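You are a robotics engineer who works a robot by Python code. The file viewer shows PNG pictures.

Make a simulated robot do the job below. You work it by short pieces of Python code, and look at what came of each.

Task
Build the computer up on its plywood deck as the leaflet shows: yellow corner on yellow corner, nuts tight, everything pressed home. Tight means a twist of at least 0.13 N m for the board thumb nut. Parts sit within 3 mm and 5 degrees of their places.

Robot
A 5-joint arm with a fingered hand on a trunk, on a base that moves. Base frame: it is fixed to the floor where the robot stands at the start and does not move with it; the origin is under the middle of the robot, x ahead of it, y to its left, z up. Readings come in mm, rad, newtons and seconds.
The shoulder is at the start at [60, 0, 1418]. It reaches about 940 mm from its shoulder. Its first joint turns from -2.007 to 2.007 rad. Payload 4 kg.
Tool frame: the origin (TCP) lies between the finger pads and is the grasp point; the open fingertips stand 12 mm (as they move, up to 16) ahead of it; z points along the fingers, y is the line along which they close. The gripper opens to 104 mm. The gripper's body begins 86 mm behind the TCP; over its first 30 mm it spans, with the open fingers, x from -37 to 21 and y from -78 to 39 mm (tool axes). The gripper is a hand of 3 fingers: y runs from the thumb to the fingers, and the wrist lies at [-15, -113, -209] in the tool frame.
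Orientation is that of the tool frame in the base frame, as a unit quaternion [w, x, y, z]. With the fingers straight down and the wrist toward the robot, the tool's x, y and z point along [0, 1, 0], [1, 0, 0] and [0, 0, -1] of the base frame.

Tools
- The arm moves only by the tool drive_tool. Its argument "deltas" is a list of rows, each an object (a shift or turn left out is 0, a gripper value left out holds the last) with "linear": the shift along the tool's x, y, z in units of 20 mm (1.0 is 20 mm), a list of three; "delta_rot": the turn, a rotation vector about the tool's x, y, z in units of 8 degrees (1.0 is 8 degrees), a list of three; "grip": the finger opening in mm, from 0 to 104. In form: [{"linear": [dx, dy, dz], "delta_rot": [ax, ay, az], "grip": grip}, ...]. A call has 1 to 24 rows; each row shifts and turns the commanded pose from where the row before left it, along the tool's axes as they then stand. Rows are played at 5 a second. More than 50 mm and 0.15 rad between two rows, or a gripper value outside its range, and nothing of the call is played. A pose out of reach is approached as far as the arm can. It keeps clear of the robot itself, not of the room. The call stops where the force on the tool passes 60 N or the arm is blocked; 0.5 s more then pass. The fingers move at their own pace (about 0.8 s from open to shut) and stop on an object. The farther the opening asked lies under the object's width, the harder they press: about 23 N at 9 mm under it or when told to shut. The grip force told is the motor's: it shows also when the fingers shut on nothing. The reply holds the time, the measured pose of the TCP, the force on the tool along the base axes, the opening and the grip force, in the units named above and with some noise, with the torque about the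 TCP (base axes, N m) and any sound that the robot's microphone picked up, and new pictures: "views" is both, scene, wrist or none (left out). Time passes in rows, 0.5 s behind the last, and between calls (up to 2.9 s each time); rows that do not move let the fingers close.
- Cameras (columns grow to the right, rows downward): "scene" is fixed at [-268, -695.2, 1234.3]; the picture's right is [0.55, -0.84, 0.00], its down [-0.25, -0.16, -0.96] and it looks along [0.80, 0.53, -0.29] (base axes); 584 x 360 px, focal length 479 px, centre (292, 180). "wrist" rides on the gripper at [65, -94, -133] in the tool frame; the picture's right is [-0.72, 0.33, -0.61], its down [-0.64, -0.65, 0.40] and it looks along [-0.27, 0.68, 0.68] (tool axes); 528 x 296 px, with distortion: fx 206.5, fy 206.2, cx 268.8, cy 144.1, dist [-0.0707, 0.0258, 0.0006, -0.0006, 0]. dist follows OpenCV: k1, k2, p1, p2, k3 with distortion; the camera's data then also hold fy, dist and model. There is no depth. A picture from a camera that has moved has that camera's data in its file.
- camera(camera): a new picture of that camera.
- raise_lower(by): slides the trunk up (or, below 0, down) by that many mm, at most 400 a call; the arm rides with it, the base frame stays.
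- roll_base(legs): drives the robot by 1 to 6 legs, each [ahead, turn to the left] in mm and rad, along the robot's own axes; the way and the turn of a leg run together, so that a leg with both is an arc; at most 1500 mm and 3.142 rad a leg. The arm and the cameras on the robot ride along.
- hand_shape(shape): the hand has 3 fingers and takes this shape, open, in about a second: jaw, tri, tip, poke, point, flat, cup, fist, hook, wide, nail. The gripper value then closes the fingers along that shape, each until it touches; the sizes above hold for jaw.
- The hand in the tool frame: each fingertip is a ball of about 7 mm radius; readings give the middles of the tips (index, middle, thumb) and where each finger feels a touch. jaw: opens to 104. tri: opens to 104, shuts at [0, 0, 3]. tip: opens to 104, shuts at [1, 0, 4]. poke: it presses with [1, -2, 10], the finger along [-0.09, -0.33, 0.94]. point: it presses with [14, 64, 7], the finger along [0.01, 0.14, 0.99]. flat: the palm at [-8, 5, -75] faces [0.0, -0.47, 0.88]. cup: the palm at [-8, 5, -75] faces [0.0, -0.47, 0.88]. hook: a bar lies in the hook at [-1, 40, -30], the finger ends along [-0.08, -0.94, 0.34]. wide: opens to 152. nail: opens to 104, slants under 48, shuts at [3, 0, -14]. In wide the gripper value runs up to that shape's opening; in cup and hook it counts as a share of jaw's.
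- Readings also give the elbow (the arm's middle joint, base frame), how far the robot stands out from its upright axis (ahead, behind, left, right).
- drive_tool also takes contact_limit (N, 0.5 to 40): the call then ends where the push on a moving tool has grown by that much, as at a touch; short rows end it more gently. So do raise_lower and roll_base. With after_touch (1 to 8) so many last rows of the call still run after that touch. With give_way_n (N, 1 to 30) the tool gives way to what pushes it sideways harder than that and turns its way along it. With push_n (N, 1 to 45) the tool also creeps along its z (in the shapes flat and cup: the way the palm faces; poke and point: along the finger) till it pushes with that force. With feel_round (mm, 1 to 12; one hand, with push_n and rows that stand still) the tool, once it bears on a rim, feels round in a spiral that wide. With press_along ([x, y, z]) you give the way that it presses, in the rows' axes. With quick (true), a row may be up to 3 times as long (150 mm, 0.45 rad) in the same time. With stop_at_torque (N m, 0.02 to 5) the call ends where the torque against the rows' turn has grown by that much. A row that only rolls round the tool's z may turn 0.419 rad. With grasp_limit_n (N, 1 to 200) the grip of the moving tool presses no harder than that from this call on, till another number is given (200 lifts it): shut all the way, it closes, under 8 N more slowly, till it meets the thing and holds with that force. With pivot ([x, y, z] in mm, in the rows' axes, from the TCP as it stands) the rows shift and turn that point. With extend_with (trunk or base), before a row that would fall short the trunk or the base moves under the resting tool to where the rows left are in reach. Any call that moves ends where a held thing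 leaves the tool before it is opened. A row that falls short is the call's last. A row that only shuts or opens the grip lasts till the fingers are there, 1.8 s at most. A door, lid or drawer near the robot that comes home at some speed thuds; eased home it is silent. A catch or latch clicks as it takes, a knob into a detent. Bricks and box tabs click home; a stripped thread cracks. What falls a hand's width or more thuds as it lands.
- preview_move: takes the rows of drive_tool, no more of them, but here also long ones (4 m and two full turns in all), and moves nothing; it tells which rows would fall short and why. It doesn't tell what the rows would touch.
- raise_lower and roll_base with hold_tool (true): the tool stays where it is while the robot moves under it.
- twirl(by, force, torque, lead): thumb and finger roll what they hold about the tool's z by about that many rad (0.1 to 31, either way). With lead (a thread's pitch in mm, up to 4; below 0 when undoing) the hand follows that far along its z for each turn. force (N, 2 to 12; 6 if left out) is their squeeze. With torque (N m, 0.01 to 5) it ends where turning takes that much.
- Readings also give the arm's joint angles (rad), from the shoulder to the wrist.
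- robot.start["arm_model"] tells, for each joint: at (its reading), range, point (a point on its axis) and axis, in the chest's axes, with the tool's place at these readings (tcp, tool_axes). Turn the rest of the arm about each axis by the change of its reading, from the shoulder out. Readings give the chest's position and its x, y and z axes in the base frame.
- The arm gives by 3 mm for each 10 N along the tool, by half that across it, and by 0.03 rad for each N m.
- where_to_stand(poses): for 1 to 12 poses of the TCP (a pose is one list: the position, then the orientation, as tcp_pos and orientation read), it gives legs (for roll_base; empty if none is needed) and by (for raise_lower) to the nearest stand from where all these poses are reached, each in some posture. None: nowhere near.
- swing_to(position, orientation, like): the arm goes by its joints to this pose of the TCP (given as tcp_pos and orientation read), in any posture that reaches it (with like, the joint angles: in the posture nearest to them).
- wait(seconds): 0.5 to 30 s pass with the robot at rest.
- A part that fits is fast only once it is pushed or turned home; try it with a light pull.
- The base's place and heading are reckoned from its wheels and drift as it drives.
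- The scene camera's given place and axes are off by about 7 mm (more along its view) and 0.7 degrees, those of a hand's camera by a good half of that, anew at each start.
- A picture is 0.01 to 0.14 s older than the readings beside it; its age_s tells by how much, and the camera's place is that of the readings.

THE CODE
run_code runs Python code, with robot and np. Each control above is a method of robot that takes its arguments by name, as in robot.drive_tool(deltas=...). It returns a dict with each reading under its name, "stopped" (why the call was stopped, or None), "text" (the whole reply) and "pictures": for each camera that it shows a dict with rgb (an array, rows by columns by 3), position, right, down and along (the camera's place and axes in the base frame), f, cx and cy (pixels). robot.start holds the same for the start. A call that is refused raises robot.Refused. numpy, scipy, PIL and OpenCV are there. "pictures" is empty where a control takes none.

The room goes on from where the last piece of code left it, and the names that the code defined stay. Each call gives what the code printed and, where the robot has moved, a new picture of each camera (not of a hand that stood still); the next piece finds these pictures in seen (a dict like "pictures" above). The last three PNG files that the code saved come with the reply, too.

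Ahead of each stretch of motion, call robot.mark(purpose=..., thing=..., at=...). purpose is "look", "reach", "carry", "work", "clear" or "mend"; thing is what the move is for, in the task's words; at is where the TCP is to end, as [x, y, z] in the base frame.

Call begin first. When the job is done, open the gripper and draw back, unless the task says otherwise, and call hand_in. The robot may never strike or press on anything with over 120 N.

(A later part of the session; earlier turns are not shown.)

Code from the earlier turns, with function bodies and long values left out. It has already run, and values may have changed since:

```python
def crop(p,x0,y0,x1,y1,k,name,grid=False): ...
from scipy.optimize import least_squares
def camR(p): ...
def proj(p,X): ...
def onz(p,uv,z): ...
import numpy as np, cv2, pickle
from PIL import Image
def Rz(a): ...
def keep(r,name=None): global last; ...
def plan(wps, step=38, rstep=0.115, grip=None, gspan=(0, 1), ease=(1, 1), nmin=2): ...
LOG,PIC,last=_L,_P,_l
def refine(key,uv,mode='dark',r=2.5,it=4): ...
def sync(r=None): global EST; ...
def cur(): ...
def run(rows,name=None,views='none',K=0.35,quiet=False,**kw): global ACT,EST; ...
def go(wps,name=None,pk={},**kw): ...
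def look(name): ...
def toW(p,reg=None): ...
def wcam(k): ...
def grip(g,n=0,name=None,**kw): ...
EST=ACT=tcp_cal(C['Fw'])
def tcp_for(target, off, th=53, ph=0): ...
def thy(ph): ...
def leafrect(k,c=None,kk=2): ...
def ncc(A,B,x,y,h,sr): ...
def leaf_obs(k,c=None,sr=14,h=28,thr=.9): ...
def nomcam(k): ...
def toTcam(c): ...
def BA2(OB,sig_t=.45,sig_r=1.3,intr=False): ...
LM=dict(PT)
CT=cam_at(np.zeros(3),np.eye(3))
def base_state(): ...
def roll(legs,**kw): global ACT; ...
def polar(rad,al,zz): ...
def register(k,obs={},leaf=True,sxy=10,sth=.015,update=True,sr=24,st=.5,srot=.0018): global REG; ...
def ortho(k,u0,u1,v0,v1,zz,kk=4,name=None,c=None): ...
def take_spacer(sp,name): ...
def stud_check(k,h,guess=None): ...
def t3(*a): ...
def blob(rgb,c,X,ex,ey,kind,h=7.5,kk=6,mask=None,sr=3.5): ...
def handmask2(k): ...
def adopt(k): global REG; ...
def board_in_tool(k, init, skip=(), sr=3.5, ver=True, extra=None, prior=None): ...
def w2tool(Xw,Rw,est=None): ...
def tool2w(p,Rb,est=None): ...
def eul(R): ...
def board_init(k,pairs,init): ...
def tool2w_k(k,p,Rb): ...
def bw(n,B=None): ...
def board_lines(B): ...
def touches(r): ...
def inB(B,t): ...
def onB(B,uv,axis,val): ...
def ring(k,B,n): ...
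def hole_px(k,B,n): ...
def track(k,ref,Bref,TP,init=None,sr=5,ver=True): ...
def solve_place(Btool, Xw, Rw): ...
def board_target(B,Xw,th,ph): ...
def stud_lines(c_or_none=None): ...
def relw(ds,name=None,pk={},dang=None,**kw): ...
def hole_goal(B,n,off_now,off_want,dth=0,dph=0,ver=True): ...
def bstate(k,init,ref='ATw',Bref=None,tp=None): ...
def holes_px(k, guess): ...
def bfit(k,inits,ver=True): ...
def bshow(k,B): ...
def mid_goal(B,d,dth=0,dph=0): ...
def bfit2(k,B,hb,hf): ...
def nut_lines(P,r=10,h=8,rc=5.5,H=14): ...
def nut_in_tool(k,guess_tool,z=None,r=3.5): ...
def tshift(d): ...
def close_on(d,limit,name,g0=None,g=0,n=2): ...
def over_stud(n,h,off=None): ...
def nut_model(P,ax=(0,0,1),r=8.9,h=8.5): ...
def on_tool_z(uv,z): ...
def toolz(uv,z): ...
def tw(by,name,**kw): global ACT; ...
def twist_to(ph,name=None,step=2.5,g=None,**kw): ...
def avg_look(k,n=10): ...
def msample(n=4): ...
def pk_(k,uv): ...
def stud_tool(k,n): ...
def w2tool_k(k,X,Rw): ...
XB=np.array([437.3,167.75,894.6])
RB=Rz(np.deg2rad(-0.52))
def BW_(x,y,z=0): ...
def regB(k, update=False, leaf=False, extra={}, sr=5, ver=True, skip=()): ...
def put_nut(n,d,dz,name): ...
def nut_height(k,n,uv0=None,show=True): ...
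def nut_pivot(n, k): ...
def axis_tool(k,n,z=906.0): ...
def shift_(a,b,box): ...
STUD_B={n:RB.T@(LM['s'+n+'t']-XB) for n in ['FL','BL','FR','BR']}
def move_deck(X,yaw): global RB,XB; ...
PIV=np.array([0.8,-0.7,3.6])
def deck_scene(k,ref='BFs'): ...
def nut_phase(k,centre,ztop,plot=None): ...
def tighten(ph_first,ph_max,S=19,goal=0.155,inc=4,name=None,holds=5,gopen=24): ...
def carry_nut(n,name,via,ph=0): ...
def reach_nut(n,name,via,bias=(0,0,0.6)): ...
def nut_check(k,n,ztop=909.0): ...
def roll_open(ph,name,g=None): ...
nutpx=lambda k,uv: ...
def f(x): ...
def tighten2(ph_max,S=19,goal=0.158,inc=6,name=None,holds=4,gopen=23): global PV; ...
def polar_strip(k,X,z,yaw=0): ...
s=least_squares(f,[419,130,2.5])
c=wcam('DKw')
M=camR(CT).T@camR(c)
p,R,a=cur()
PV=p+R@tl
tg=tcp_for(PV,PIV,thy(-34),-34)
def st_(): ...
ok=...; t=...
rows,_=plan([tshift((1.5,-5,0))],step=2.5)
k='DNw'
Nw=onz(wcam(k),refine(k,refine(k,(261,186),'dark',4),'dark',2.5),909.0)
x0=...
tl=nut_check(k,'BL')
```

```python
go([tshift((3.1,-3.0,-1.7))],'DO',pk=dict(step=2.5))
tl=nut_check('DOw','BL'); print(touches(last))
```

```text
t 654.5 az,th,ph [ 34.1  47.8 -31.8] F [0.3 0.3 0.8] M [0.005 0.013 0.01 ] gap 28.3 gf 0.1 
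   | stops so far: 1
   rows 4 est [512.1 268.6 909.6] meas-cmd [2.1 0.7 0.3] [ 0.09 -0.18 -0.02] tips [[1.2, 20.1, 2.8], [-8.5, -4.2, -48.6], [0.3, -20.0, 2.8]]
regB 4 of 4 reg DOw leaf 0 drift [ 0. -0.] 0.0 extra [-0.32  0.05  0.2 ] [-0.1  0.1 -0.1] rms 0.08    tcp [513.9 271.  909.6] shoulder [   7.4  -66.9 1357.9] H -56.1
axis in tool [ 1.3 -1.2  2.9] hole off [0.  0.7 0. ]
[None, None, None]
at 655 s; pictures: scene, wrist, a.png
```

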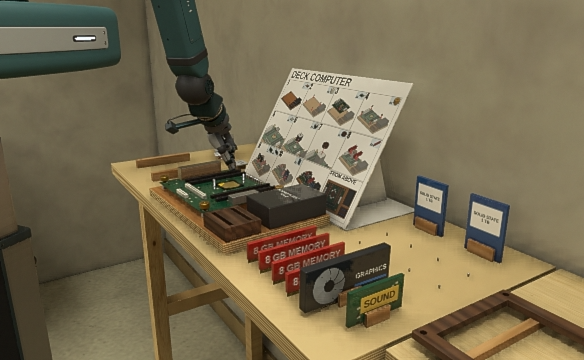

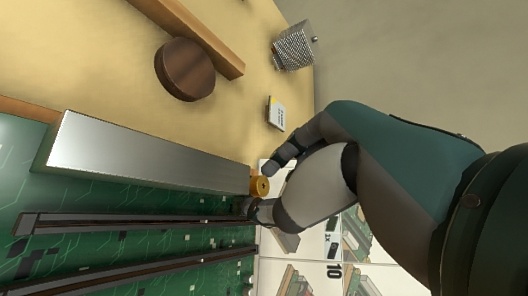

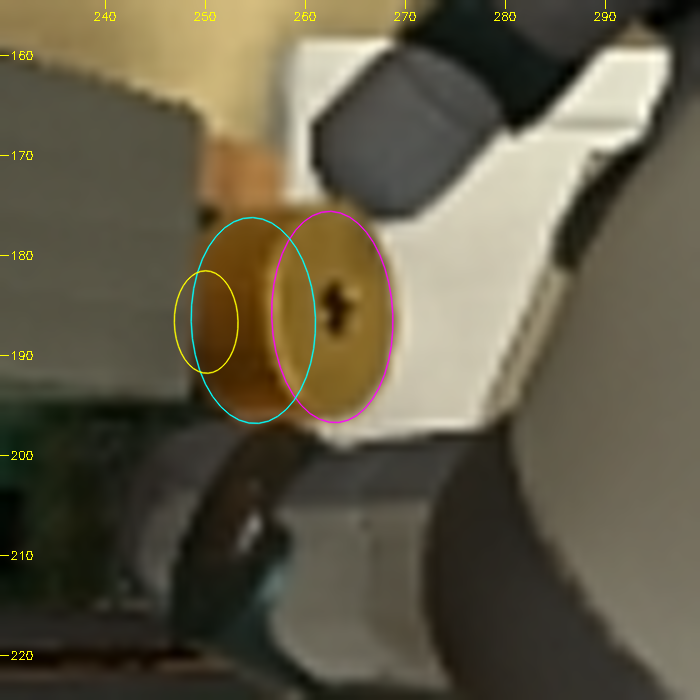

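```python
def tighten3(ph_max,S=18,goal=0.155,inc=6,name=None,holds=4,gopen=23):
    global PV
    log=[]; ph=np.rad2deg(cur()[2][2]); nh=0; bad=False
    rows,_=plan([(tcp_for(PV,PIV,thy(ph),ph),thy(ph),ph)],nmin=1); run(rows+[dict(grip=0)],grasp_limit_n=S,quiet=True)
    while True:
        t=last['fingertips']; log.append(last['moment'][2]); F=np.array(last['force']); Fh=np.r_[F[:2],0]
        print(round(ph,1),'Mz',last['moment'][2],'F',last['force'],'idx',t[0],'th',t[2],'gf',last['grip_force'],last['stopped'] or '')
        if t[0][1]<10.4 or t[2][1]>-12.0 or t[2][0]-t[0][0]>3.2 or np.linalg.norm(Fh)>7.5 or last['stopped']: bad=True; print('abort'); break
        if len(log)>=3 and np.mean(log[-3:])>=goal: print('done'); break
        if np.linalg.norm(Fh)>2.5: PV=PV+Fh*0.15
        if ph<ph_max-.5 and log[-1]<goal+.015 and t[0][0]<3.8: ph=min(ph+inc,ph_max); twist_to(ph,step=3,quiet=True)
        else:
            nh+=1
            if nh>holds: break
            twist_to(ph,quiet=True) if np.linalg.norm(Fh)>2.5 else keep(robot.wait(seconds=0.5))
    print('best3',max([np.mean(log[i:i+3]) for i in range(max(1,len(log)-2))]).round(3))
    sync()
    if bad and (t[0][1]-t[2][1]<22 or abs(t[2][0]-t[0][0])>7):
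        p,R,a=cur(); rows,_=plan([(p+[0,0,20],np.rad2deg(a[1]),np.rad2deg(a[2]))],step=10,ease=(0,1)); run(rows,name,grasp_limit_n=1)
    else: grip(gopen,0,name)
    return log
p,R,a=cur(); PV=p+R@np.array([1.5,-0.7,2.8]); robot.mark(purpose='work',thing='thumb nut',at=list(PV+[0,0,3.6]))
log=tighten3(8,name='DP')
print(touches(last)); tl=nut_check('DPw','BL')
```

```text
-31.7 Mz -0.01 F [2.5, -1.7, -0.1] idx [1.1, 11.7, 3.9] th [0.2, -16.0, 3.0] gf 18.2 
-25.7 Mz 0.1 F [-0.8, 4.5, 0.8] idx [1.2, 11.2, 3.0] th [3.1, -11.1, 2.6] gf 17.7 
abort
best3 0.045
t 659.6 az,th,ph [ 34.1  50.3 -25.5] F [-0.4 -0.4 -0.2] M [ 0.01 -0.05 -0.03] gap 23.9 gf 0.1 
   | mean force: [-0.32, 0.37, -0.26]
   | stops so far: 1
   rows 1 est [510.4 272.5 909.1] meas-cmd [-0.1  0.7 -0.8] [ 0.18  0.05 -0.1 ] tips [[0.2, 19.8, 3.9], [-9.8, -2.7, -50.4], [0.5, -19.6, 3.2]]
[None, None, None]
regB 3 of 3 reg DPw leaf 0 drift [-0.   0.1] -0.01 extra [-0.36  0.09  0.26] [-0.1  0.3 -0.2] rms 0.07    tcp [507.7 275.6 909.1] shoulder [   6.2  -65.6 1357.6] H -56.1
axis in tool [-6.6 -1.3  4.7] hole off [-0.1  0.7  0. ]
at 660 s; pictures: scene, wrist, a.png
```

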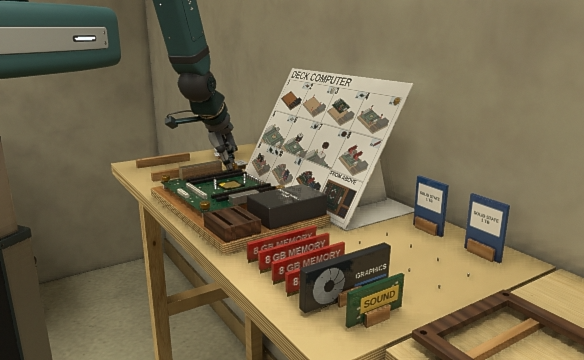

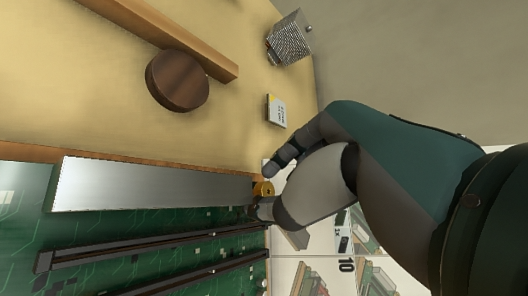

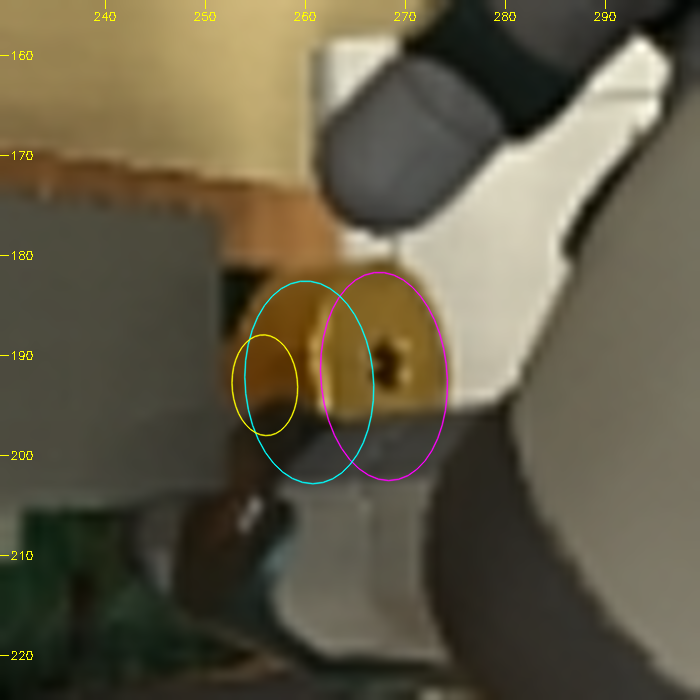

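```python
k='DPw'; PIC[k].pop('fix',None); register(k,update=False); Nw=onz(wcam(k),refine(k,(268,191),'dark',2.5),909.0); print(Nw)
B=board_in_tool(k,(lambda x0:w2tool_k(k,x0,RB))(Nw-RB@STUD_B['BL']-[0,0,5.8])); X,Rw=tool2w_k(k,*B); print(X,eul(Rw))
yw=0.9; x0=Nw-Rz(np.deg2rad(yw))@STUD_B['BL']; move_deck((x0[0],x0[1],894.6),yw)
c=wcam(k); M=camR(CT).T@camR(c); tl=CT['position']+M@(np.r_[Nw[:2],906.0]-c['position']); p,R,a=cur(); PV=p+R@tl; print(tl)
tg=tcp_for(PV,PIV,thy(-8),-8)
go([(tg,thy(-8),-8)],'DQ',pk=dict(rstep=.08,step=3,grip=27,gspan=(0.0,.4)))
tl=nut_check('DQw','BL'); print(touches(last))
px={'DKw':(236.5,258),'DLw':(262.5,185.5),'DOw':(263,185),'DPw':(268,191),'DQw':tuple(proj(wcam('DQw'),np.r_[LM['sBLt'][:2],909]))}
strips=[]
for k,uv in px.items():
    c=wcam(k); uv=refine(k,uv,'dark',2.5); strips.append(polar_strip(k,onz(c,uv,909),909,{'DK':2.1,'DL':2.1,'DO':1.5}.get(k[:2],0.9)))
Image.fromarray(np.vstack(strips)).save('b.png')
```

```text
reg DPw leaf 4 drift [-0.6 -0.4] 0.32 extra [-0.38  0.08  0.25] [-0.2  1.1 -0.8] rms 0.11 []
   tcp [510.  273.1 909.1] shoulder [   6.2  -65.6 1357.6] H -56.1
[514.964 268.252 909.   ]
board DPw n 3 good 3 med 0.0 shift [ 1.06 -0.64  0.18] turn deg [-0.99  0.56  0.58] sd [ 1.88  1.12  6.39 37.3  35.17 12.22]
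[431.699 162.092 894.135] [ 1.23 -0.21  1.26]
[-6.049 -0.922  4.354]
t 661.1 az,th,ph [32.  52.5 -8. ] F [ 0.3 -0.5  0.2] M [ 0.005  0.013 -0.01 ] gap 25.3 gf 0.0 
   | stops so far: 1
   rows 6 est [517.  266.9 910.6] meas-cmd [ 1.7 -2.4  0.8] [ 0.13 -0.19 -0.09] tips [[0.2, 19.9, 4.3], [-9.2, -3.9, -47.1], [-0.4, -21.2, 2.8]]
regB 3 of 3 reg DQw leaf 0 drift [ 0.1 -0.1] 0.01 extra [ 0.32 -0.16 -0.31] [ 0.  -0.3  0.1] rms 0.08    tcp [518.2 266.  910.6] shoulder [   6.2  -65.6 1357.6] H -56.1
axis in tool [ 4.2 -1.2  4.7] hole off [-0.3  0.4  0. ]
[None, None, None]
at 661 s; pictures: scene, wrist, a.png, b.png
```

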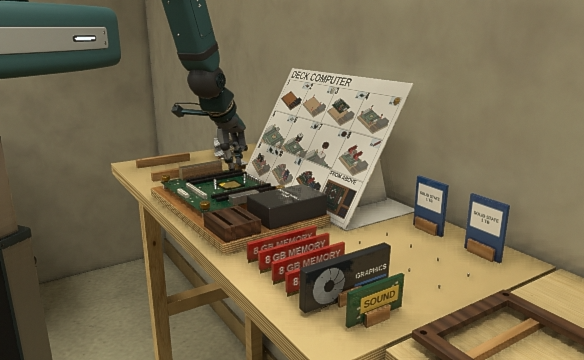

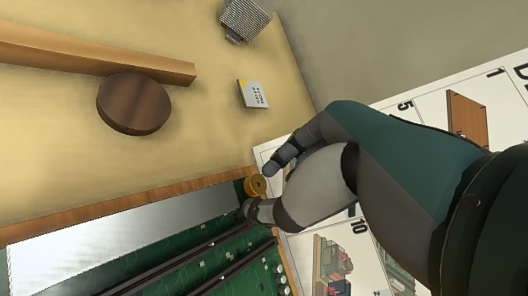

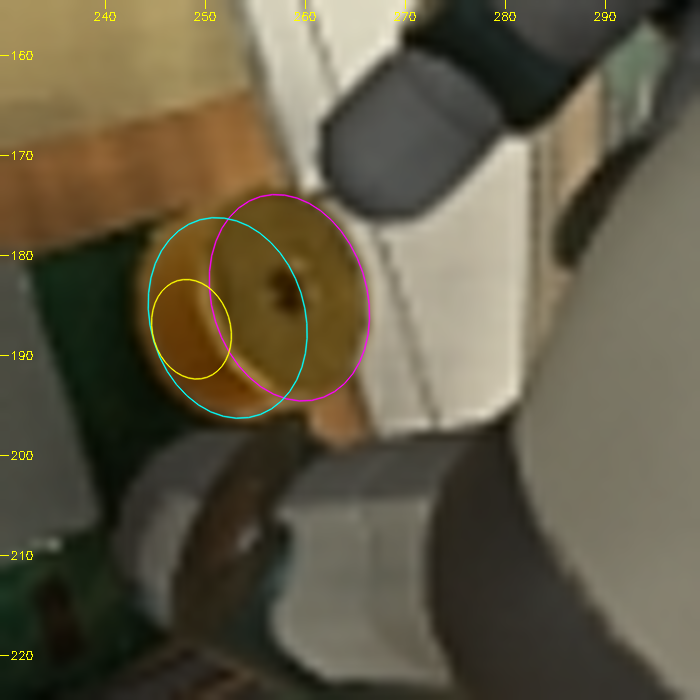

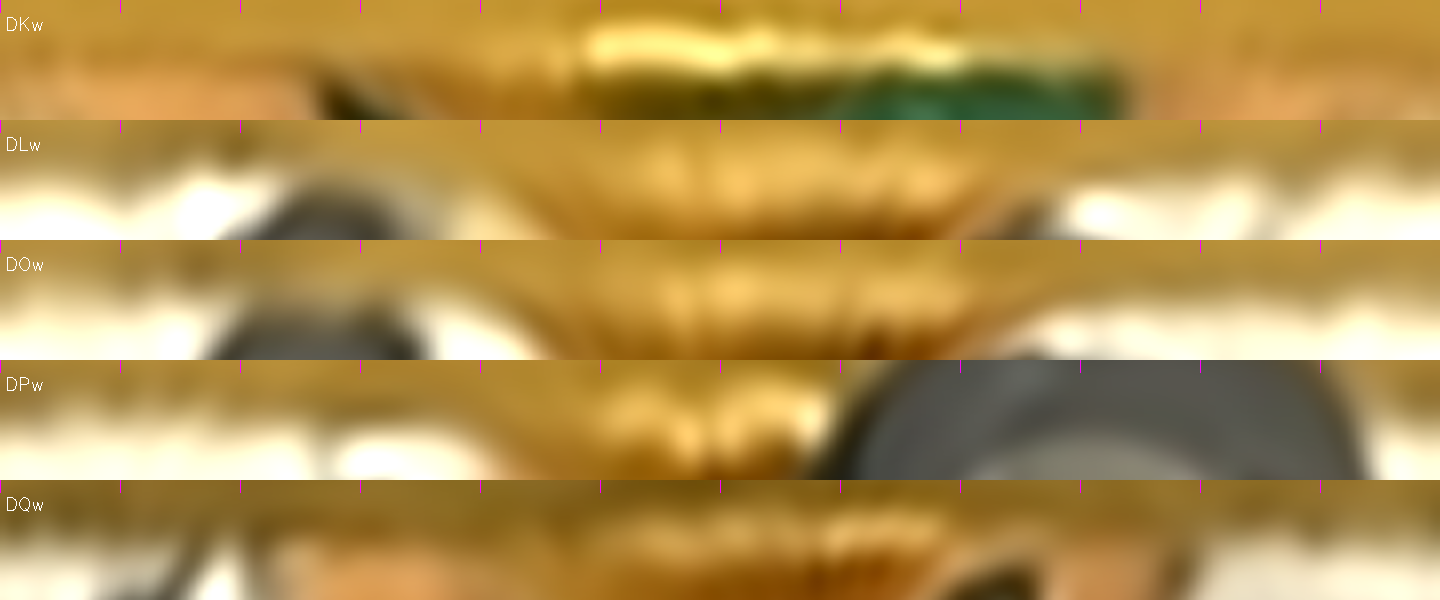

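```python
go([tshift((3.7,-0.3,0.8))],'DR',pk=dict(step=2.5))
tl=nut_check('DRw','BL'); print(touches(last))
```

```text
t 662.0 az,th,ph [32.3 52.6 -7.9] F [-0.4 -0.6 -1.1] M [ 0.008 -0.018  0.01 ] gap 25.3 gf 0.0 
   | stops so far: 1
   rows 3 est [515.1 269.  910. ] meas-cmd [ 1.6 -1.4  1.5] [ 0.3  -0.05 -0.28] tips [[0.2, 19.9, 4.3], [-9.2, -3.9, -47.1], [-0.4, -21.2, 2.8]]
regB 3 of 3 reg DRw leaf 0 drift [ 0.1 -0.1] 0.01 extra [ 0.07 -0.04 -0.07] [ 0.  -0.1  0. ] rms 0.03    tcp [516.1 268.8 910. ] shoulder [   6.3  -65.7 1357.6] H -56.1
axis in tool [ 0.6 -1.2  4.1] hole off [-0.4  0.7  0. ]
[None, None, None]
at 662 s; pictures: scene, wrist, a.png
```

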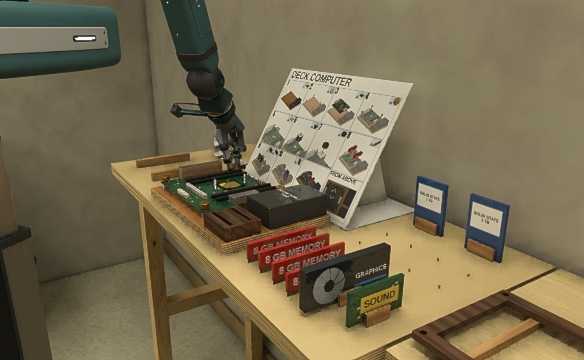

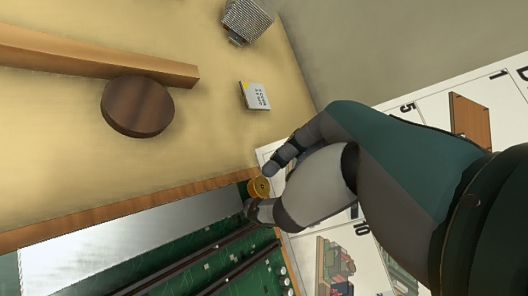

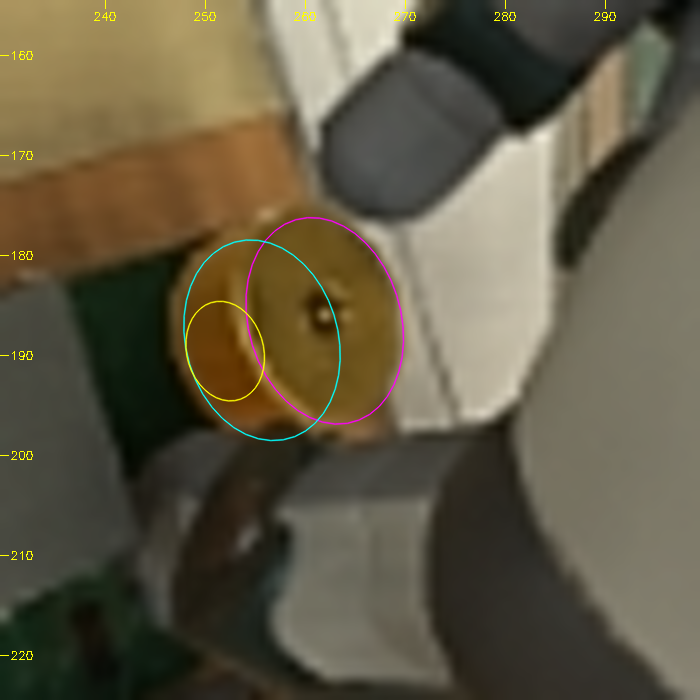

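```python
p,R,a=cur(); PV=p+R@np.array([1.0,-0.8,3.7])
log=tighten3(18,S=18,name='DS',gopen=21,inc=5.2)
print(touches(last)); tl=nut_check('DSw','BL')
```

```text
-8.2 Mz 0.0 F [0.1, -1.1, -0.1] idx [-0.4, 13.6, 4.0] th [0.7, -14.1, 2.8] gf 17.9 
-3.0 Mz 0.02 F [-2.2, -0.5, 0.1] idx [1.1, 12.8, 3.9] th [-1.4, -13.9, 2.4] gf 17.9 
2.2 Mz 0.04 F [-1.2, -1.8, 0.8] idx [1.1, 12.8, 3.9] th [-1.5, -14.3, 3.1] gf 18.2 
7.4 Mz 0.03 F [-1.3, -0.5, -0.1] idx [1.1, 11.6, 4.2] th [-1.5, -14.3, 3.1] gf 18.5 
12.6 Mz 0.09 F [-0.8, -2.0, 1.0] idx [0.6, 13.0, 4.1] th [-1.5, -14.3, 3.1] gf 18.1 
17.8 Mz 0.12 F [0.9, -1.3, -0.6] idx [0.6, 13.0, 4.1] th [-0.6, -13.6, 3.3] gf 18.0 
17.8 Mz 0.1 F [0.6, -1.8, -0.2] idx [0.6, 13.0, 4.1] th [0.2, -13.4, 2.4] gf 17.9 
17.8 Mz 0.09 F [0.6, -2.7, -0.4] idx [0.6, 13.0, 4.1] th [0.2, -13.4, 2.4] gf 18.3 
17.8 Mz 0.06 F [-1.7, -1.5, 0.4] idx [0.6, 13.0, 4.1] th [0.2, -13.4, 2.4] gf 18.4 
17.8 Mz 0.08 F [-2.3, -1.9, 0.4] idx [0.6, 13.0, 4.1] th [0.2, -13.4, 2.4] gf 18.0 
best3 0.103
t 672.4 az,th,ph [30.9 51.8 17.7] F [-0.6  0.2 -0.2] M [ 0.021 -0.024  0.02 ] gap 20.4 gf 0.1 
   | mean force: [-0.48, -0.58, 0.04]
   | stops so far: 1
   rows 1 est [515.1 267.1 909.9] meas-cmd [-0.3 -0.8 -0.3] [-0.01  0.1  -0.09] tips [[-0.3, 17.3, 3.4], [-7.8, -3.4, -51.6], [-0.1, -17.6, 3.3]]
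[None, None, None]
regB 5 of 5 reg DSw leaf 0 drift [ 0.  -0.1] 0.01 extra [-0.07  0.08  0.11] [ 0.  0. -0.] rms 0.06    tcp [515.5 267.6 909.9] shoulder [   6.2  -65.6 1357.6] H -56.09
axis in tool [ 0.  -0.3  3.9] hole off [0.1 0.8 0. ]
at 672 s; pictures: scene, wrist, a.png
```

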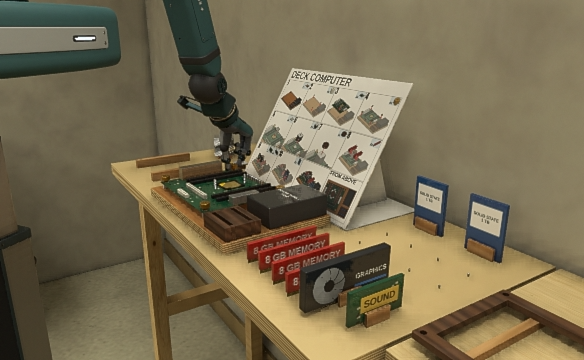

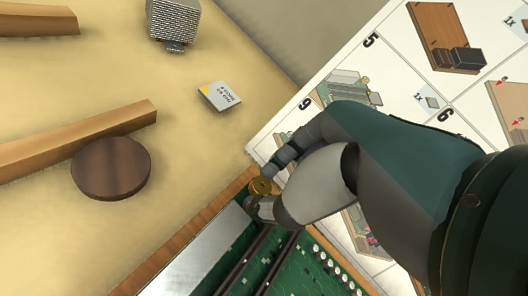

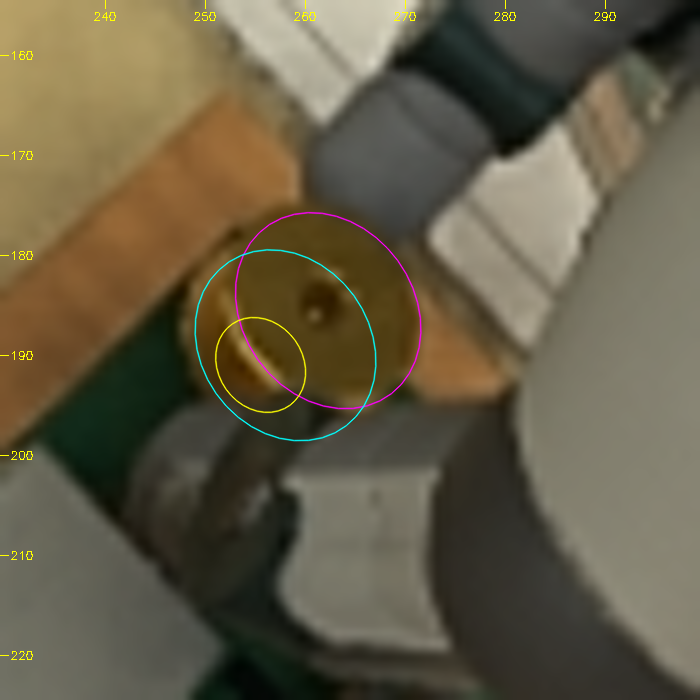

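```python
avg_look('DSw',12)
px={'DFw':(262,183.7),'DHw':(244.5,179),'DKw':(236.5,258),'DQw':(258,184),'DRw':(261.7,185.5),'DSw':(261.3,184.5)}
strips=[]
for k,uv in px.items():
    c=wcam(k); uv=refine(k,uv,'dark',2.5); strips.append(polar_strip(k,onz(c,uv,909),909,{'DK':2.1,'DF':.4,'DH':2.8}.get(k[:2],0.9)))
Image.fromarray(np.vstack(strips)).save('b.png')
ims=[]
for k,uv in px.items():
    c=wcam(k); X=onz(c,refine(k,uv,'dark',2.5),909); ortho(k,X[0]-12,X[0]+12,X[1]-12,X[1]+12,909,18,'a.png'); ims.append(np.clip(np.array(Image.open('a.png'))*1.5,0,255).astype(np.uint8))
Image.fromarray(np.vstack([np.hstack(ims[:3]),np.hstack(ims[3:])])).save('a.png')
```

```text
at 672 s; pictures: b.png, a.png
```

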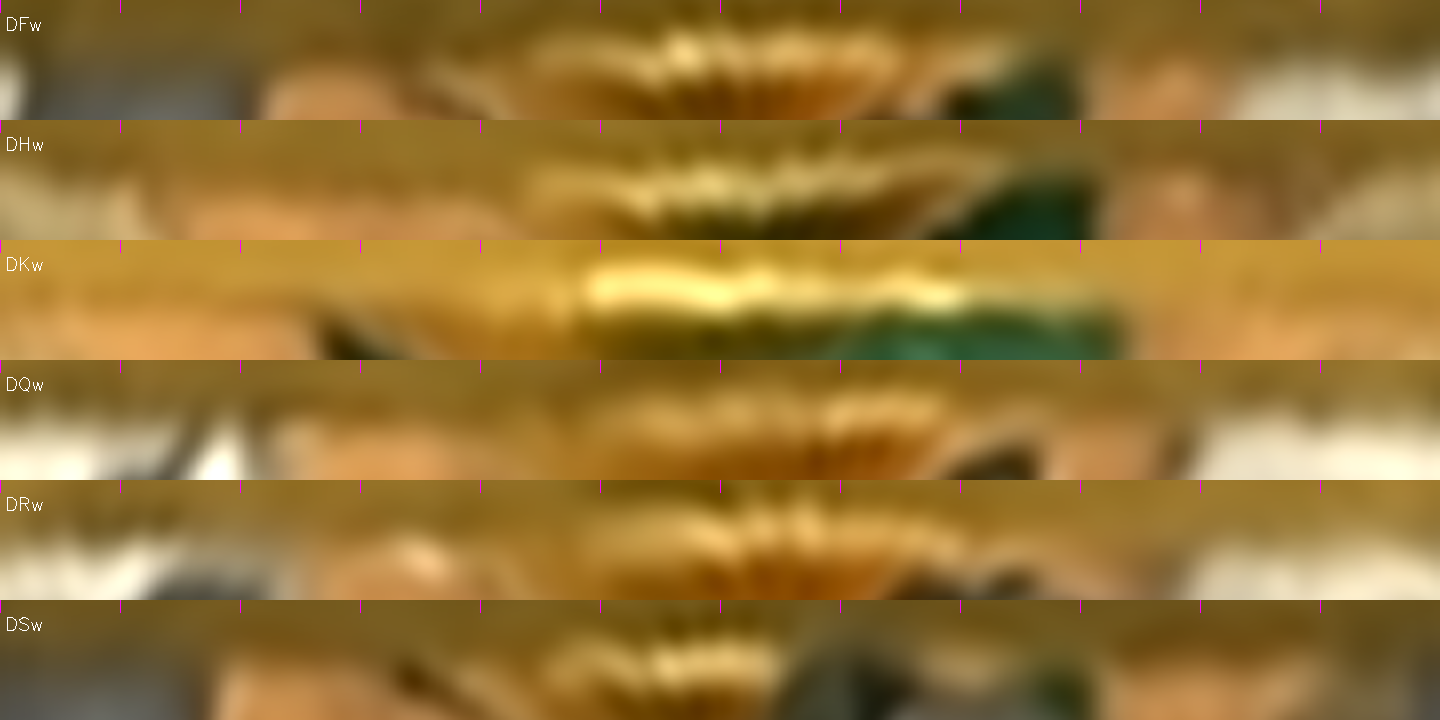

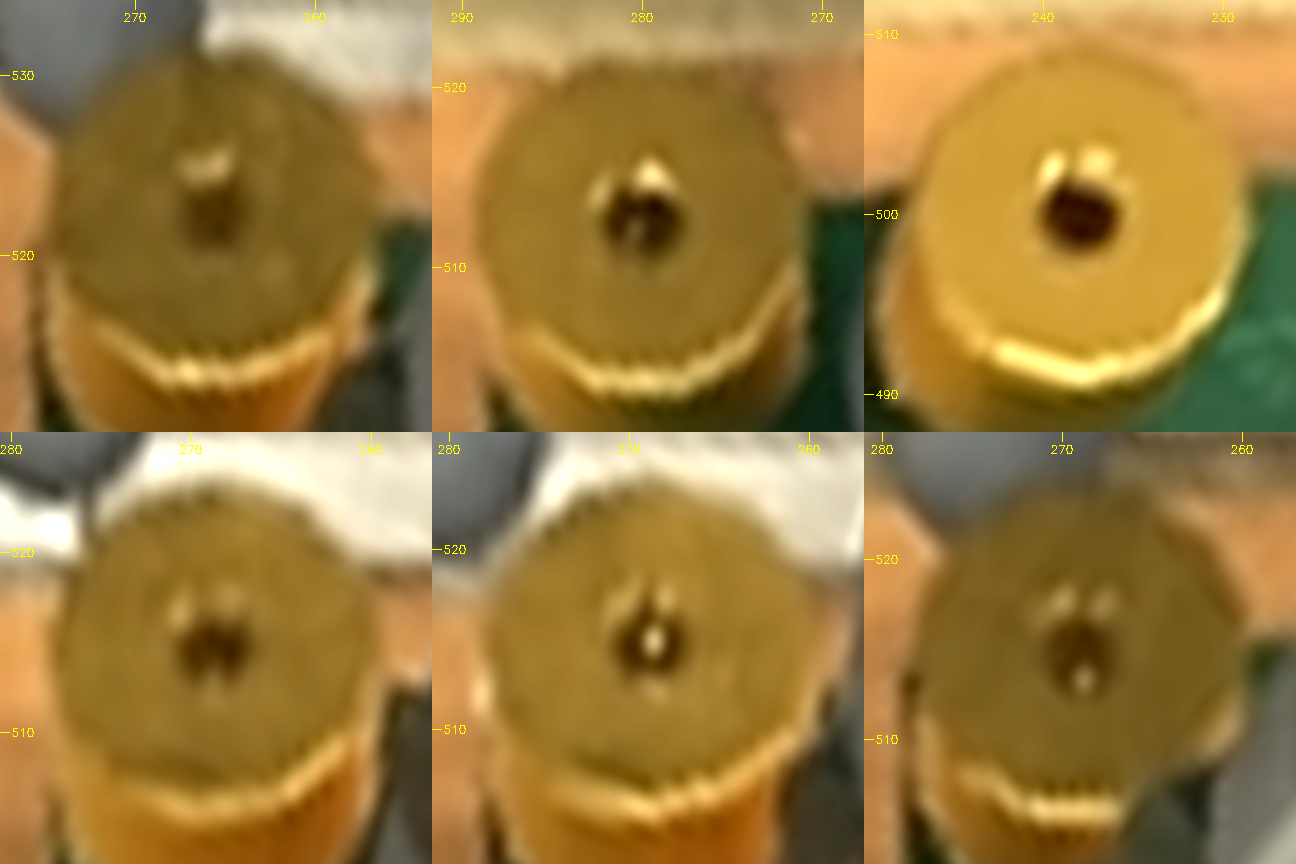

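```python
import inspect
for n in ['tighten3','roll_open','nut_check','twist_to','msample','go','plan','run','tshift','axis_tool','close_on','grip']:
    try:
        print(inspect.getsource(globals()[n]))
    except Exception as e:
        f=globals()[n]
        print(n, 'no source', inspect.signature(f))
print(last['text'])
print(cur())
```

```text
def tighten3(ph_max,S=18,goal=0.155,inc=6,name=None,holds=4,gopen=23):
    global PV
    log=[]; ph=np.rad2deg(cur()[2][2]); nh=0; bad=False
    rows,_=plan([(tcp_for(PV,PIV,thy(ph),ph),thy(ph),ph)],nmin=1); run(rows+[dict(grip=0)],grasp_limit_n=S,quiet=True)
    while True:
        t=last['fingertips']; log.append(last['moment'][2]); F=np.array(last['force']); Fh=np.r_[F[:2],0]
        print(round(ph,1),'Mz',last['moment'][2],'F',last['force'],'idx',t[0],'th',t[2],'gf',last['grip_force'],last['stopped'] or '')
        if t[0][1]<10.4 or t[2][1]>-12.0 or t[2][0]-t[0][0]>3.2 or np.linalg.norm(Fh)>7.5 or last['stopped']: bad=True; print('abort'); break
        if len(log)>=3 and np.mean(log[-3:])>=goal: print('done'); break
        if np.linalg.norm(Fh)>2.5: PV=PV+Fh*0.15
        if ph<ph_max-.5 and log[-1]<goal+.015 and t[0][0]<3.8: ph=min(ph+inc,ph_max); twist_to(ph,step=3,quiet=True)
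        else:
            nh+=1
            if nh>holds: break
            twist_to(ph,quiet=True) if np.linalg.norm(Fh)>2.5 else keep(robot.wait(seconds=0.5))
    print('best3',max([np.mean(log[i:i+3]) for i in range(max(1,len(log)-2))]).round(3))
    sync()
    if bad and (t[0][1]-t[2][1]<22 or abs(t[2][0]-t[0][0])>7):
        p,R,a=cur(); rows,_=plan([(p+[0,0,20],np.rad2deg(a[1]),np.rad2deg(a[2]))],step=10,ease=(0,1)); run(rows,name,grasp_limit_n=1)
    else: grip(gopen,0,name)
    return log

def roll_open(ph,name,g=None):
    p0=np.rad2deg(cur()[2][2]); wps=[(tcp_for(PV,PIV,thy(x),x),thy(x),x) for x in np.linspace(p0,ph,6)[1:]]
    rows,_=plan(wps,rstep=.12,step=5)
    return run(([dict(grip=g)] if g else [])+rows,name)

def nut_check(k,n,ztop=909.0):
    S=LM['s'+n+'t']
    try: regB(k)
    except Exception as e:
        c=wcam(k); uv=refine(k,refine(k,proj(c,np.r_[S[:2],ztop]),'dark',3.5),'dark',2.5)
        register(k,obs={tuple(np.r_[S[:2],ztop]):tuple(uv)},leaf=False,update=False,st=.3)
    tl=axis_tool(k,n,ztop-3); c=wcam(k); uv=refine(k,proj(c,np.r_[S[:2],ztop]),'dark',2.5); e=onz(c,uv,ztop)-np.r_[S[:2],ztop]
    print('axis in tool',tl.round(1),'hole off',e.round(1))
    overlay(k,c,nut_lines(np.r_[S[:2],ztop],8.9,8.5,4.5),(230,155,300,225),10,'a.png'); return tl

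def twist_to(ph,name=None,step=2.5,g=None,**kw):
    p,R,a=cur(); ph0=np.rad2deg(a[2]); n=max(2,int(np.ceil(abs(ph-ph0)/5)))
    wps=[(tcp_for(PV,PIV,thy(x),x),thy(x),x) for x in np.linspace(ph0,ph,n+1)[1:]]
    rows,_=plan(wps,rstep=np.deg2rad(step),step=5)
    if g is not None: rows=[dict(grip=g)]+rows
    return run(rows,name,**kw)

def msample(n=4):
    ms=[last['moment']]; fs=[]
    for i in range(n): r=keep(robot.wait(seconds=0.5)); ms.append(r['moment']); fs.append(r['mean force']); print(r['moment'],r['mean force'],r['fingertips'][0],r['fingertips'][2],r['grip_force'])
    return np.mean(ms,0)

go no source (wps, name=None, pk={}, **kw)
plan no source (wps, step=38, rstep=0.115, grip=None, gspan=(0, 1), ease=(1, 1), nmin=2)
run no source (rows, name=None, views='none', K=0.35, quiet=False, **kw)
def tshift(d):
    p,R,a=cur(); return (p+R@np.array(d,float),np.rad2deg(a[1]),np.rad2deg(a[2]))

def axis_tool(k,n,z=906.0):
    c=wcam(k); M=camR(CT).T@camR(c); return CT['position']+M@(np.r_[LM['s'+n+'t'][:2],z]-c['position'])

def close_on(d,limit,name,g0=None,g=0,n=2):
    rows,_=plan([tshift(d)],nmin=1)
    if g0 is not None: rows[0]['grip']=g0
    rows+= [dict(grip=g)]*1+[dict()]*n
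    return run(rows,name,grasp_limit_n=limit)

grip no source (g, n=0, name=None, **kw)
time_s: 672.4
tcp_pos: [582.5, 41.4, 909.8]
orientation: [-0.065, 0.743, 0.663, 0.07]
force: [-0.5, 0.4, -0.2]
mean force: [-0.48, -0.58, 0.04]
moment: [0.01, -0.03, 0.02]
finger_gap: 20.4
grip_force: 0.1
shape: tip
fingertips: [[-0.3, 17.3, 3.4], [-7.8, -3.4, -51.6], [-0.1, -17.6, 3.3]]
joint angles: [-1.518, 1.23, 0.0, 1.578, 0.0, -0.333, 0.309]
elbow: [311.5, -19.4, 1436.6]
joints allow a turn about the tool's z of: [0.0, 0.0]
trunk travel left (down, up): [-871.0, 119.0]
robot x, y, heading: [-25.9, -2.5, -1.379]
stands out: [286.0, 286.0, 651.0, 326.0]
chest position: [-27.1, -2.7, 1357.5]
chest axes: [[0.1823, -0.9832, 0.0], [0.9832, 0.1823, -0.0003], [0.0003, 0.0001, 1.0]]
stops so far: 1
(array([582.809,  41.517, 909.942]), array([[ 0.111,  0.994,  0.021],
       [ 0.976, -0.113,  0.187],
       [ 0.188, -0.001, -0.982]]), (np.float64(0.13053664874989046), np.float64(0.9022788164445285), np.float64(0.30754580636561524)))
at 672 s; pictures: none, as the robot has not moved
```

View /tmp

```text
4.0K	/tmp
```

```python
import os
print(os.getcwd(), os.listdir('.')[:40])
from PIL import Image
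Image.fromarray(PIC['DSw']['rgb']).resize((1056,592),Image.LANCZOS).save('a.png')
Image.fromarray(PIC['DSs']['rgb']).resize((1168,720),Image.LANCZOS).save('b.png')
print(sorted(PIC.keys()))
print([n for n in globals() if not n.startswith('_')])
```

```text
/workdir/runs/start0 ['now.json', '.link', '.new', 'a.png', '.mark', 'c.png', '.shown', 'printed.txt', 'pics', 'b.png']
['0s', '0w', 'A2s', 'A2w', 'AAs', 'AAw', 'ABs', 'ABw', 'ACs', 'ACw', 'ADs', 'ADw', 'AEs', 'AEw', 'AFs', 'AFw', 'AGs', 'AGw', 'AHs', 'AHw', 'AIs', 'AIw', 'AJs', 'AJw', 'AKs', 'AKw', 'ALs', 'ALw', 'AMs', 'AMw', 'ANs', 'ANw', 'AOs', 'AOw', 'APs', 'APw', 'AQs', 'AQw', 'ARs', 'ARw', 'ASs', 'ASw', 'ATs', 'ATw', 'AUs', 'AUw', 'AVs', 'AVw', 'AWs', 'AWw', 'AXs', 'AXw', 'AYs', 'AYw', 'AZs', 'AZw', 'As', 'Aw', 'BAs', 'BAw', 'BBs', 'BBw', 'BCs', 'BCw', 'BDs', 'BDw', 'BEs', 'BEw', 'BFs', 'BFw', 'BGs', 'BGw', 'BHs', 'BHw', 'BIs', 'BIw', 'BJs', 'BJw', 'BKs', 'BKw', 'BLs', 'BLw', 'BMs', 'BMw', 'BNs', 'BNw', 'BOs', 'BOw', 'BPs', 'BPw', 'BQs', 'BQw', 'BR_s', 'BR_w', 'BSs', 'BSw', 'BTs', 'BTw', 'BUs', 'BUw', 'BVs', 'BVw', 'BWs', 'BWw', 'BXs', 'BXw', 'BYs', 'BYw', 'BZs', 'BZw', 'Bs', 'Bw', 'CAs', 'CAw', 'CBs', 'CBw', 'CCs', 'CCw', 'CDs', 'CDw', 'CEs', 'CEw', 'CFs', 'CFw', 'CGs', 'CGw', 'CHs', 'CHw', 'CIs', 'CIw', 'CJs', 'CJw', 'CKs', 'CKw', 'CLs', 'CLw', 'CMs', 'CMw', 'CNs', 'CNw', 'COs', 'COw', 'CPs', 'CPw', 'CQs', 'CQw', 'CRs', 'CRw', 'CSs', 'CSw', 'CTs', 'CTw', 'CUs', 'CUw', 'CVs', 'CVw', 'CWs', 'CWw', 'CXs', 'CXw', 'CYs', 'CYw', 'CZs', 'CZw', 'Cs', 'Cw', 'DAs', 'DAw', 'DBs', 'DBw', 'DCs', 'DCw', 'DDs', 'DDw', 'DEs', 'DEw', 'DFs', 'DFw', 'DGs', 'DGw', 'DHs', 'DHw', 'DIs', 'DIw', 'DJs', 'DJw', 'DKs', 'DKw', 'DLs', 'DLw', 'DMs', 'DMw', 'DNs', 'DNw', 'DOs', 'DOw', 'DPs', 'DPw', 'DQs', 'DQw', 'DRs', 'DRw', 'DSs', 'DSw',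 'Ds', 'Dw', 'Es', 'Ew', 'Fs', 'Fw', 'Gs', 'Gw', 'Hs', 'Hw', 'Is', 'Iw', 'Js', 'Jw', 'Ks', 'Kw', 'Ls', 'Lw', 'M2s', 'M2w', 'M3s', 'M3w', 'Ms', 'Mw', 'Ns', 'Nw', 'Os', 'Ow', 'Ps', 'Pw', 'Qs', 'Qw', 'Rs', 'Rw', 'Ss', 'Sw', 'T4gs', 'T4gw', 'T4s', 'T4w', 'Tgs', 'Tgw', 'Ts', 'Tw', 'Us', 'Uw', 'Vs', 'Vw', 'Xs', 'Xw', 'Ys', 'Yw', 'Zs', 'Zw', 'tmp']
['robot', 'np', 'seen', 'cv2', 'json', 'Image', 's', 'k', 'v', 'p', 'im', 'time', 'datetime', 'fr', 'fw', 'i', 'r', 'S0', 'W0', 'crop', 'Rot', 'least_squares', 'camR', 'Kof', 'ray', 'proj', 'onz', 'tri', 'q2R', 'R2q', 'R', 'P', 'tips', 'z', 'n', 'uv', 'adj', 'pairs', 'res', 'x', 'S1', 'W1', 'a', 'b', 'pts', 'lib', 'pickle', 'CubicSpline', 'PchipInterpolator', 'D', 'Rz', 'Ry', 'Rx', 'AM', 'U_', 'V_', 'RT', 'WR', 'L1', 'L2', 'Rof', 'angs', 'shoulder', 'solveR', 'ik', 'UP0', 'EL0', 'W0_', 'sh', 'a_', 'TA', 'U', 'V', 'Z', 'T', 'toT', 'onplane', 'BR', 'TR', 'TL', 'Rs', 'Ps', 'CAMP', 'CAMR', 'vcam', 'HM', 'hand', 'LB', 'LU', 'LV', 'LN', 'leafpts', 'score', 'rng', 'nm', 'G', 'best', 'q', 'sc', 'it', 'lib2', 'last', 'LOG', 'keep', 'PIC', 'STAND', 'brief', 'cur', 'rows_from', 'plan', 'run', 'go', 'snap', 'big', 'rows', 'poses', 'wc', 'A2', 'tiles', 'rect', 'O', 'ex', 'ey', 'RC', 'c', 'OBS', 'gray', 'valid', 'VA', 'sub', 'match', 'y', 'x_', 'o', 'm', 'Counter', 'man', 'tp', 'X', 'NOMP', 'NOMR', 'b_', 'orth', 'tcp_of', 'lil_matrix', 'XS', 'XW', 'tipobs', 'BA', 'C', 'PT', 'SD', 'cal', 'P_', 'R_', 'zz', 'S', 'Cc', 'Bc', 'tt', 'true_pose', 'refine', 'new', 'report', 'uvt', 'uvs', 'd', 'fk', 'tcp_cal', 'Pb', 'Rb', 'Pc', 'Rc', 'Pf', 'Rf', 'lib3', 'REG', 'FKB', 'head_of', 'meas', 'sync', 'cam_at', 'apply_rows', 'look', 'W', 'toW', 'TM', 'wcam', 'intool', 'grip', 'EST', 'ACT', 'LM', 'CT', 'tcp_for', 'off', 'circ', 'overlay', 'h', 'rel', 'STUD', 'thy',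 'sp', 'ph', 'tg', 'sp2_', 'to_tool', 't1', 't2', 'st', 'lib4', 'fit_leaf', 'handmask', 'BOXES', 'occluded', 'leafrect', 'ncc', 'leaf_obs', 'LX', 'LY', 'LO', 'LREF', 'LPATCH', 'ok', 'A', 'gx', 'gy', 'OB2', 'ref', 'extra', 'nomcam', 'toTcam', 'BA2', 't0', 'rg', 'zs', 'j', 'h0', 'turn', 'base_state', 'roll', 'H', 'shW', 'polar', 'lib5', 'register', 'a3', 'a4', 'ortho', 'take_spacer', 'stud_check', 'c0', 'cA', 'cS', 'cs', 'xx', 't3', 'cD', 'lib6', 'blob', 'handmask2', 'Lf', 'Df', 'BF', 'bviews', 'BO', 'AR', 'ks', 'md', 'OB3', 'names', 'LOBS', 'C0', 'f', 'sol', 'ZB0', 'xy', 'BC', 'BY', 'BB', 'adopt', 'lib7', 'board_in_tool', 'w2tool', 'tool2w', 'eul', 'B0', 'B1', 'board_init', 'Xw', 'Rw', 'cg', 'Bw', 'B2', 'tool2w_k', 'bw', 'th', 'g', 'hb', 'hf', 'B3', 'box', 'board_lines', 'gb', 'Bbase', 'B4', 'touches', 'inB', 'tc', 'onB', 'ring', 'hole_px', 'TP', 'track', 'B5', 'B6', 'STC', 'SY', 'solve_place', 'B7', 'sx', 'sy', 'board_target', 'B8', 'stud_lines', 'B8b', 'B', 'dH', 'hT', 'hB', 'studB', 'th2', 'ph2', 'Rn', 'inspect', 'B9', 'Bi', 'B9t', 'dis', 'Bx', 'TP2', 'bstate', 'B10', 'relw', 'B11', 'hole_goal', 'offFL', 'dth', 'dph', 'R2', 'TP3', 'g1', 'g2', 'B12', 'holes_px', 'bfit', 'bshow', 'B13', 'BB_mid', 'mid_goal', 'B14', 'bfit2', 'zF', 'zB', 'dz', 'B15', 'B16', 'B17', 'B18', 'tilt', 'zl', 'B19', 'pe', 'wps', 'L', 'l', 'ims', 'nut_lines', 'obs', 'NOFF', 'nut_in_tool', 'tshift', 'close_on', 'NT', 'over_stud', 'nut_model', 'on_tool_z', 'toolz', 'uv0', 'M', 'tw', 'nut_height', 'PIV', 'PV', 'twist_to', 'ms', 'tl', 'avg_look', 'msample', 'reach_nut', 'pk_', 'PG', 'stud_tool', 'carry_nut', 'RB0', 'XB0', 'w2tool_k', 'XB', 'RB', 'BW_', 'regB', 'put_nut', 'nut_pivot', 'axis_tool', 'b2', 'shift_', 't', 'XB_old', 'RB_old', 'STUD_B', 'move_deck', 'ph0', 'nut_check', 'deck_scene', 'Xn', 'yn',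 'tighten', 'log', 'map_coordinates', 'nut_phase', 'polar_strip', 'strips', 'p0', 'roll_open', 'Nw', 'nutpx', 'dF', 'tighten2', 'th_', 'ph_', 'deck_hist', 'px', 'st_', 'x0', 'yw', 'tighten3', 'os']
at 672 s; pictures: a.png, b.png
```

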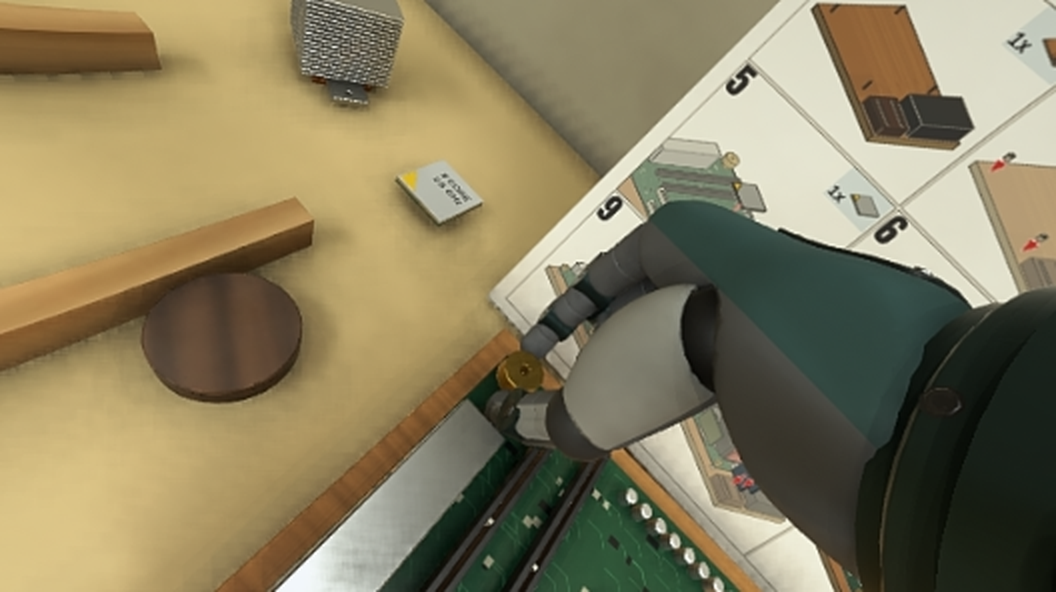

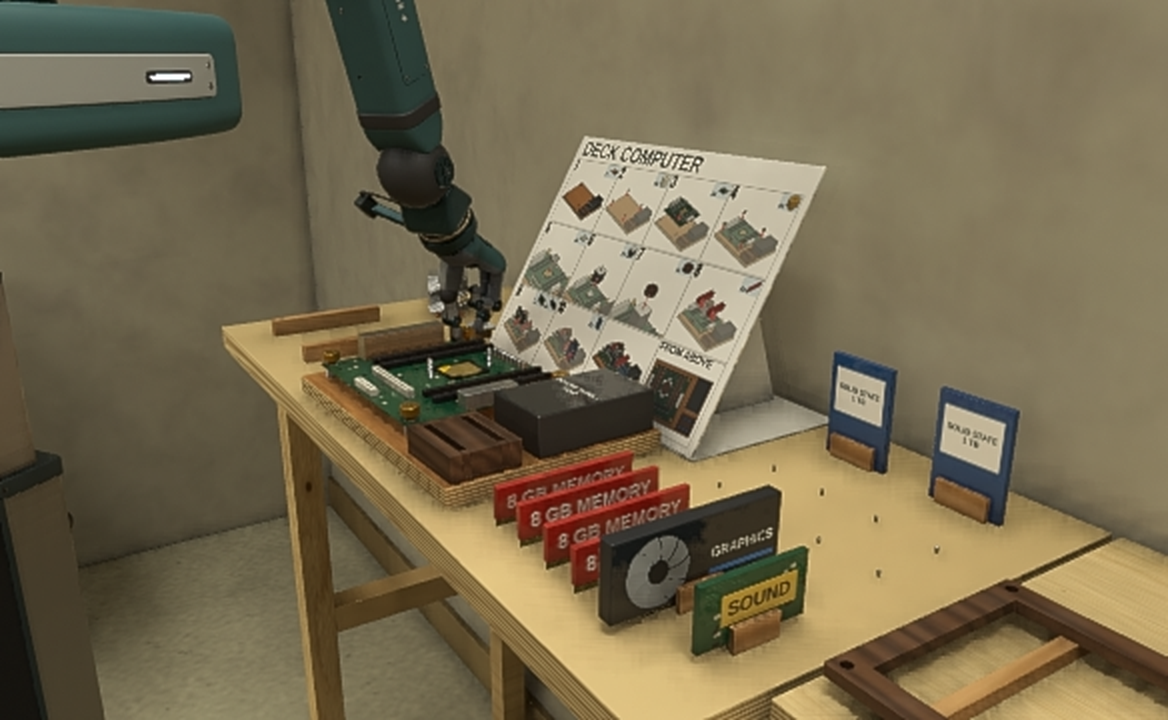

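```python
robot.mark(purpose='work',thing='thumb nut',at=[float(x) for x in cur()[0]])
print(PV,PIV)
r=roll_open(-8,'DT')
print(last['fingertips'],last['force'])
tl=nut_check('DTw','BL')
```

```text
[582.37   42.995 906.21 ] [ 0.8 -0.7  3.6]
t 674.1 az,th,ph [32.4 52.9 -7.8] F [-0.2 -0.5 -0.8] M [ 0.02  -0.046  0.03 ] gap 20.5 gf 0.1 
   | stops so far: 1
   rows 6 est [515.1 268.4 909.7] meas-cmd [ 0.3  0.1 -0.6] [ 0.11  0.09 -0.09] tips [[-0.3, 17.3, 3.4], [-10.0, -4.5, -47.1], [-0.1, -17.6, 3.3]]
[[-0.3, 17.3, 3.4], [-10.0, -4.5, -47.1], [-0.1, -17.6, 3.3]] [-0.4, -0.4, -0.8]
regB 3 of 3 reg DTw leaf 0 drift [ 0.1 -0.1] 0.02 extra [-0.23  0.11  0.22] [-0.   0.2 -0.1] rms 0.05    tcp [515.4 269.2 909.7] shoulder [   6.3  -65.5 1357.6] H -56.1
axis in tool [-0.2 -0.9  3.3] hole off [-0.1  0.7  0. ]
at 674 s; pictures: scene, wrist, a.png
```

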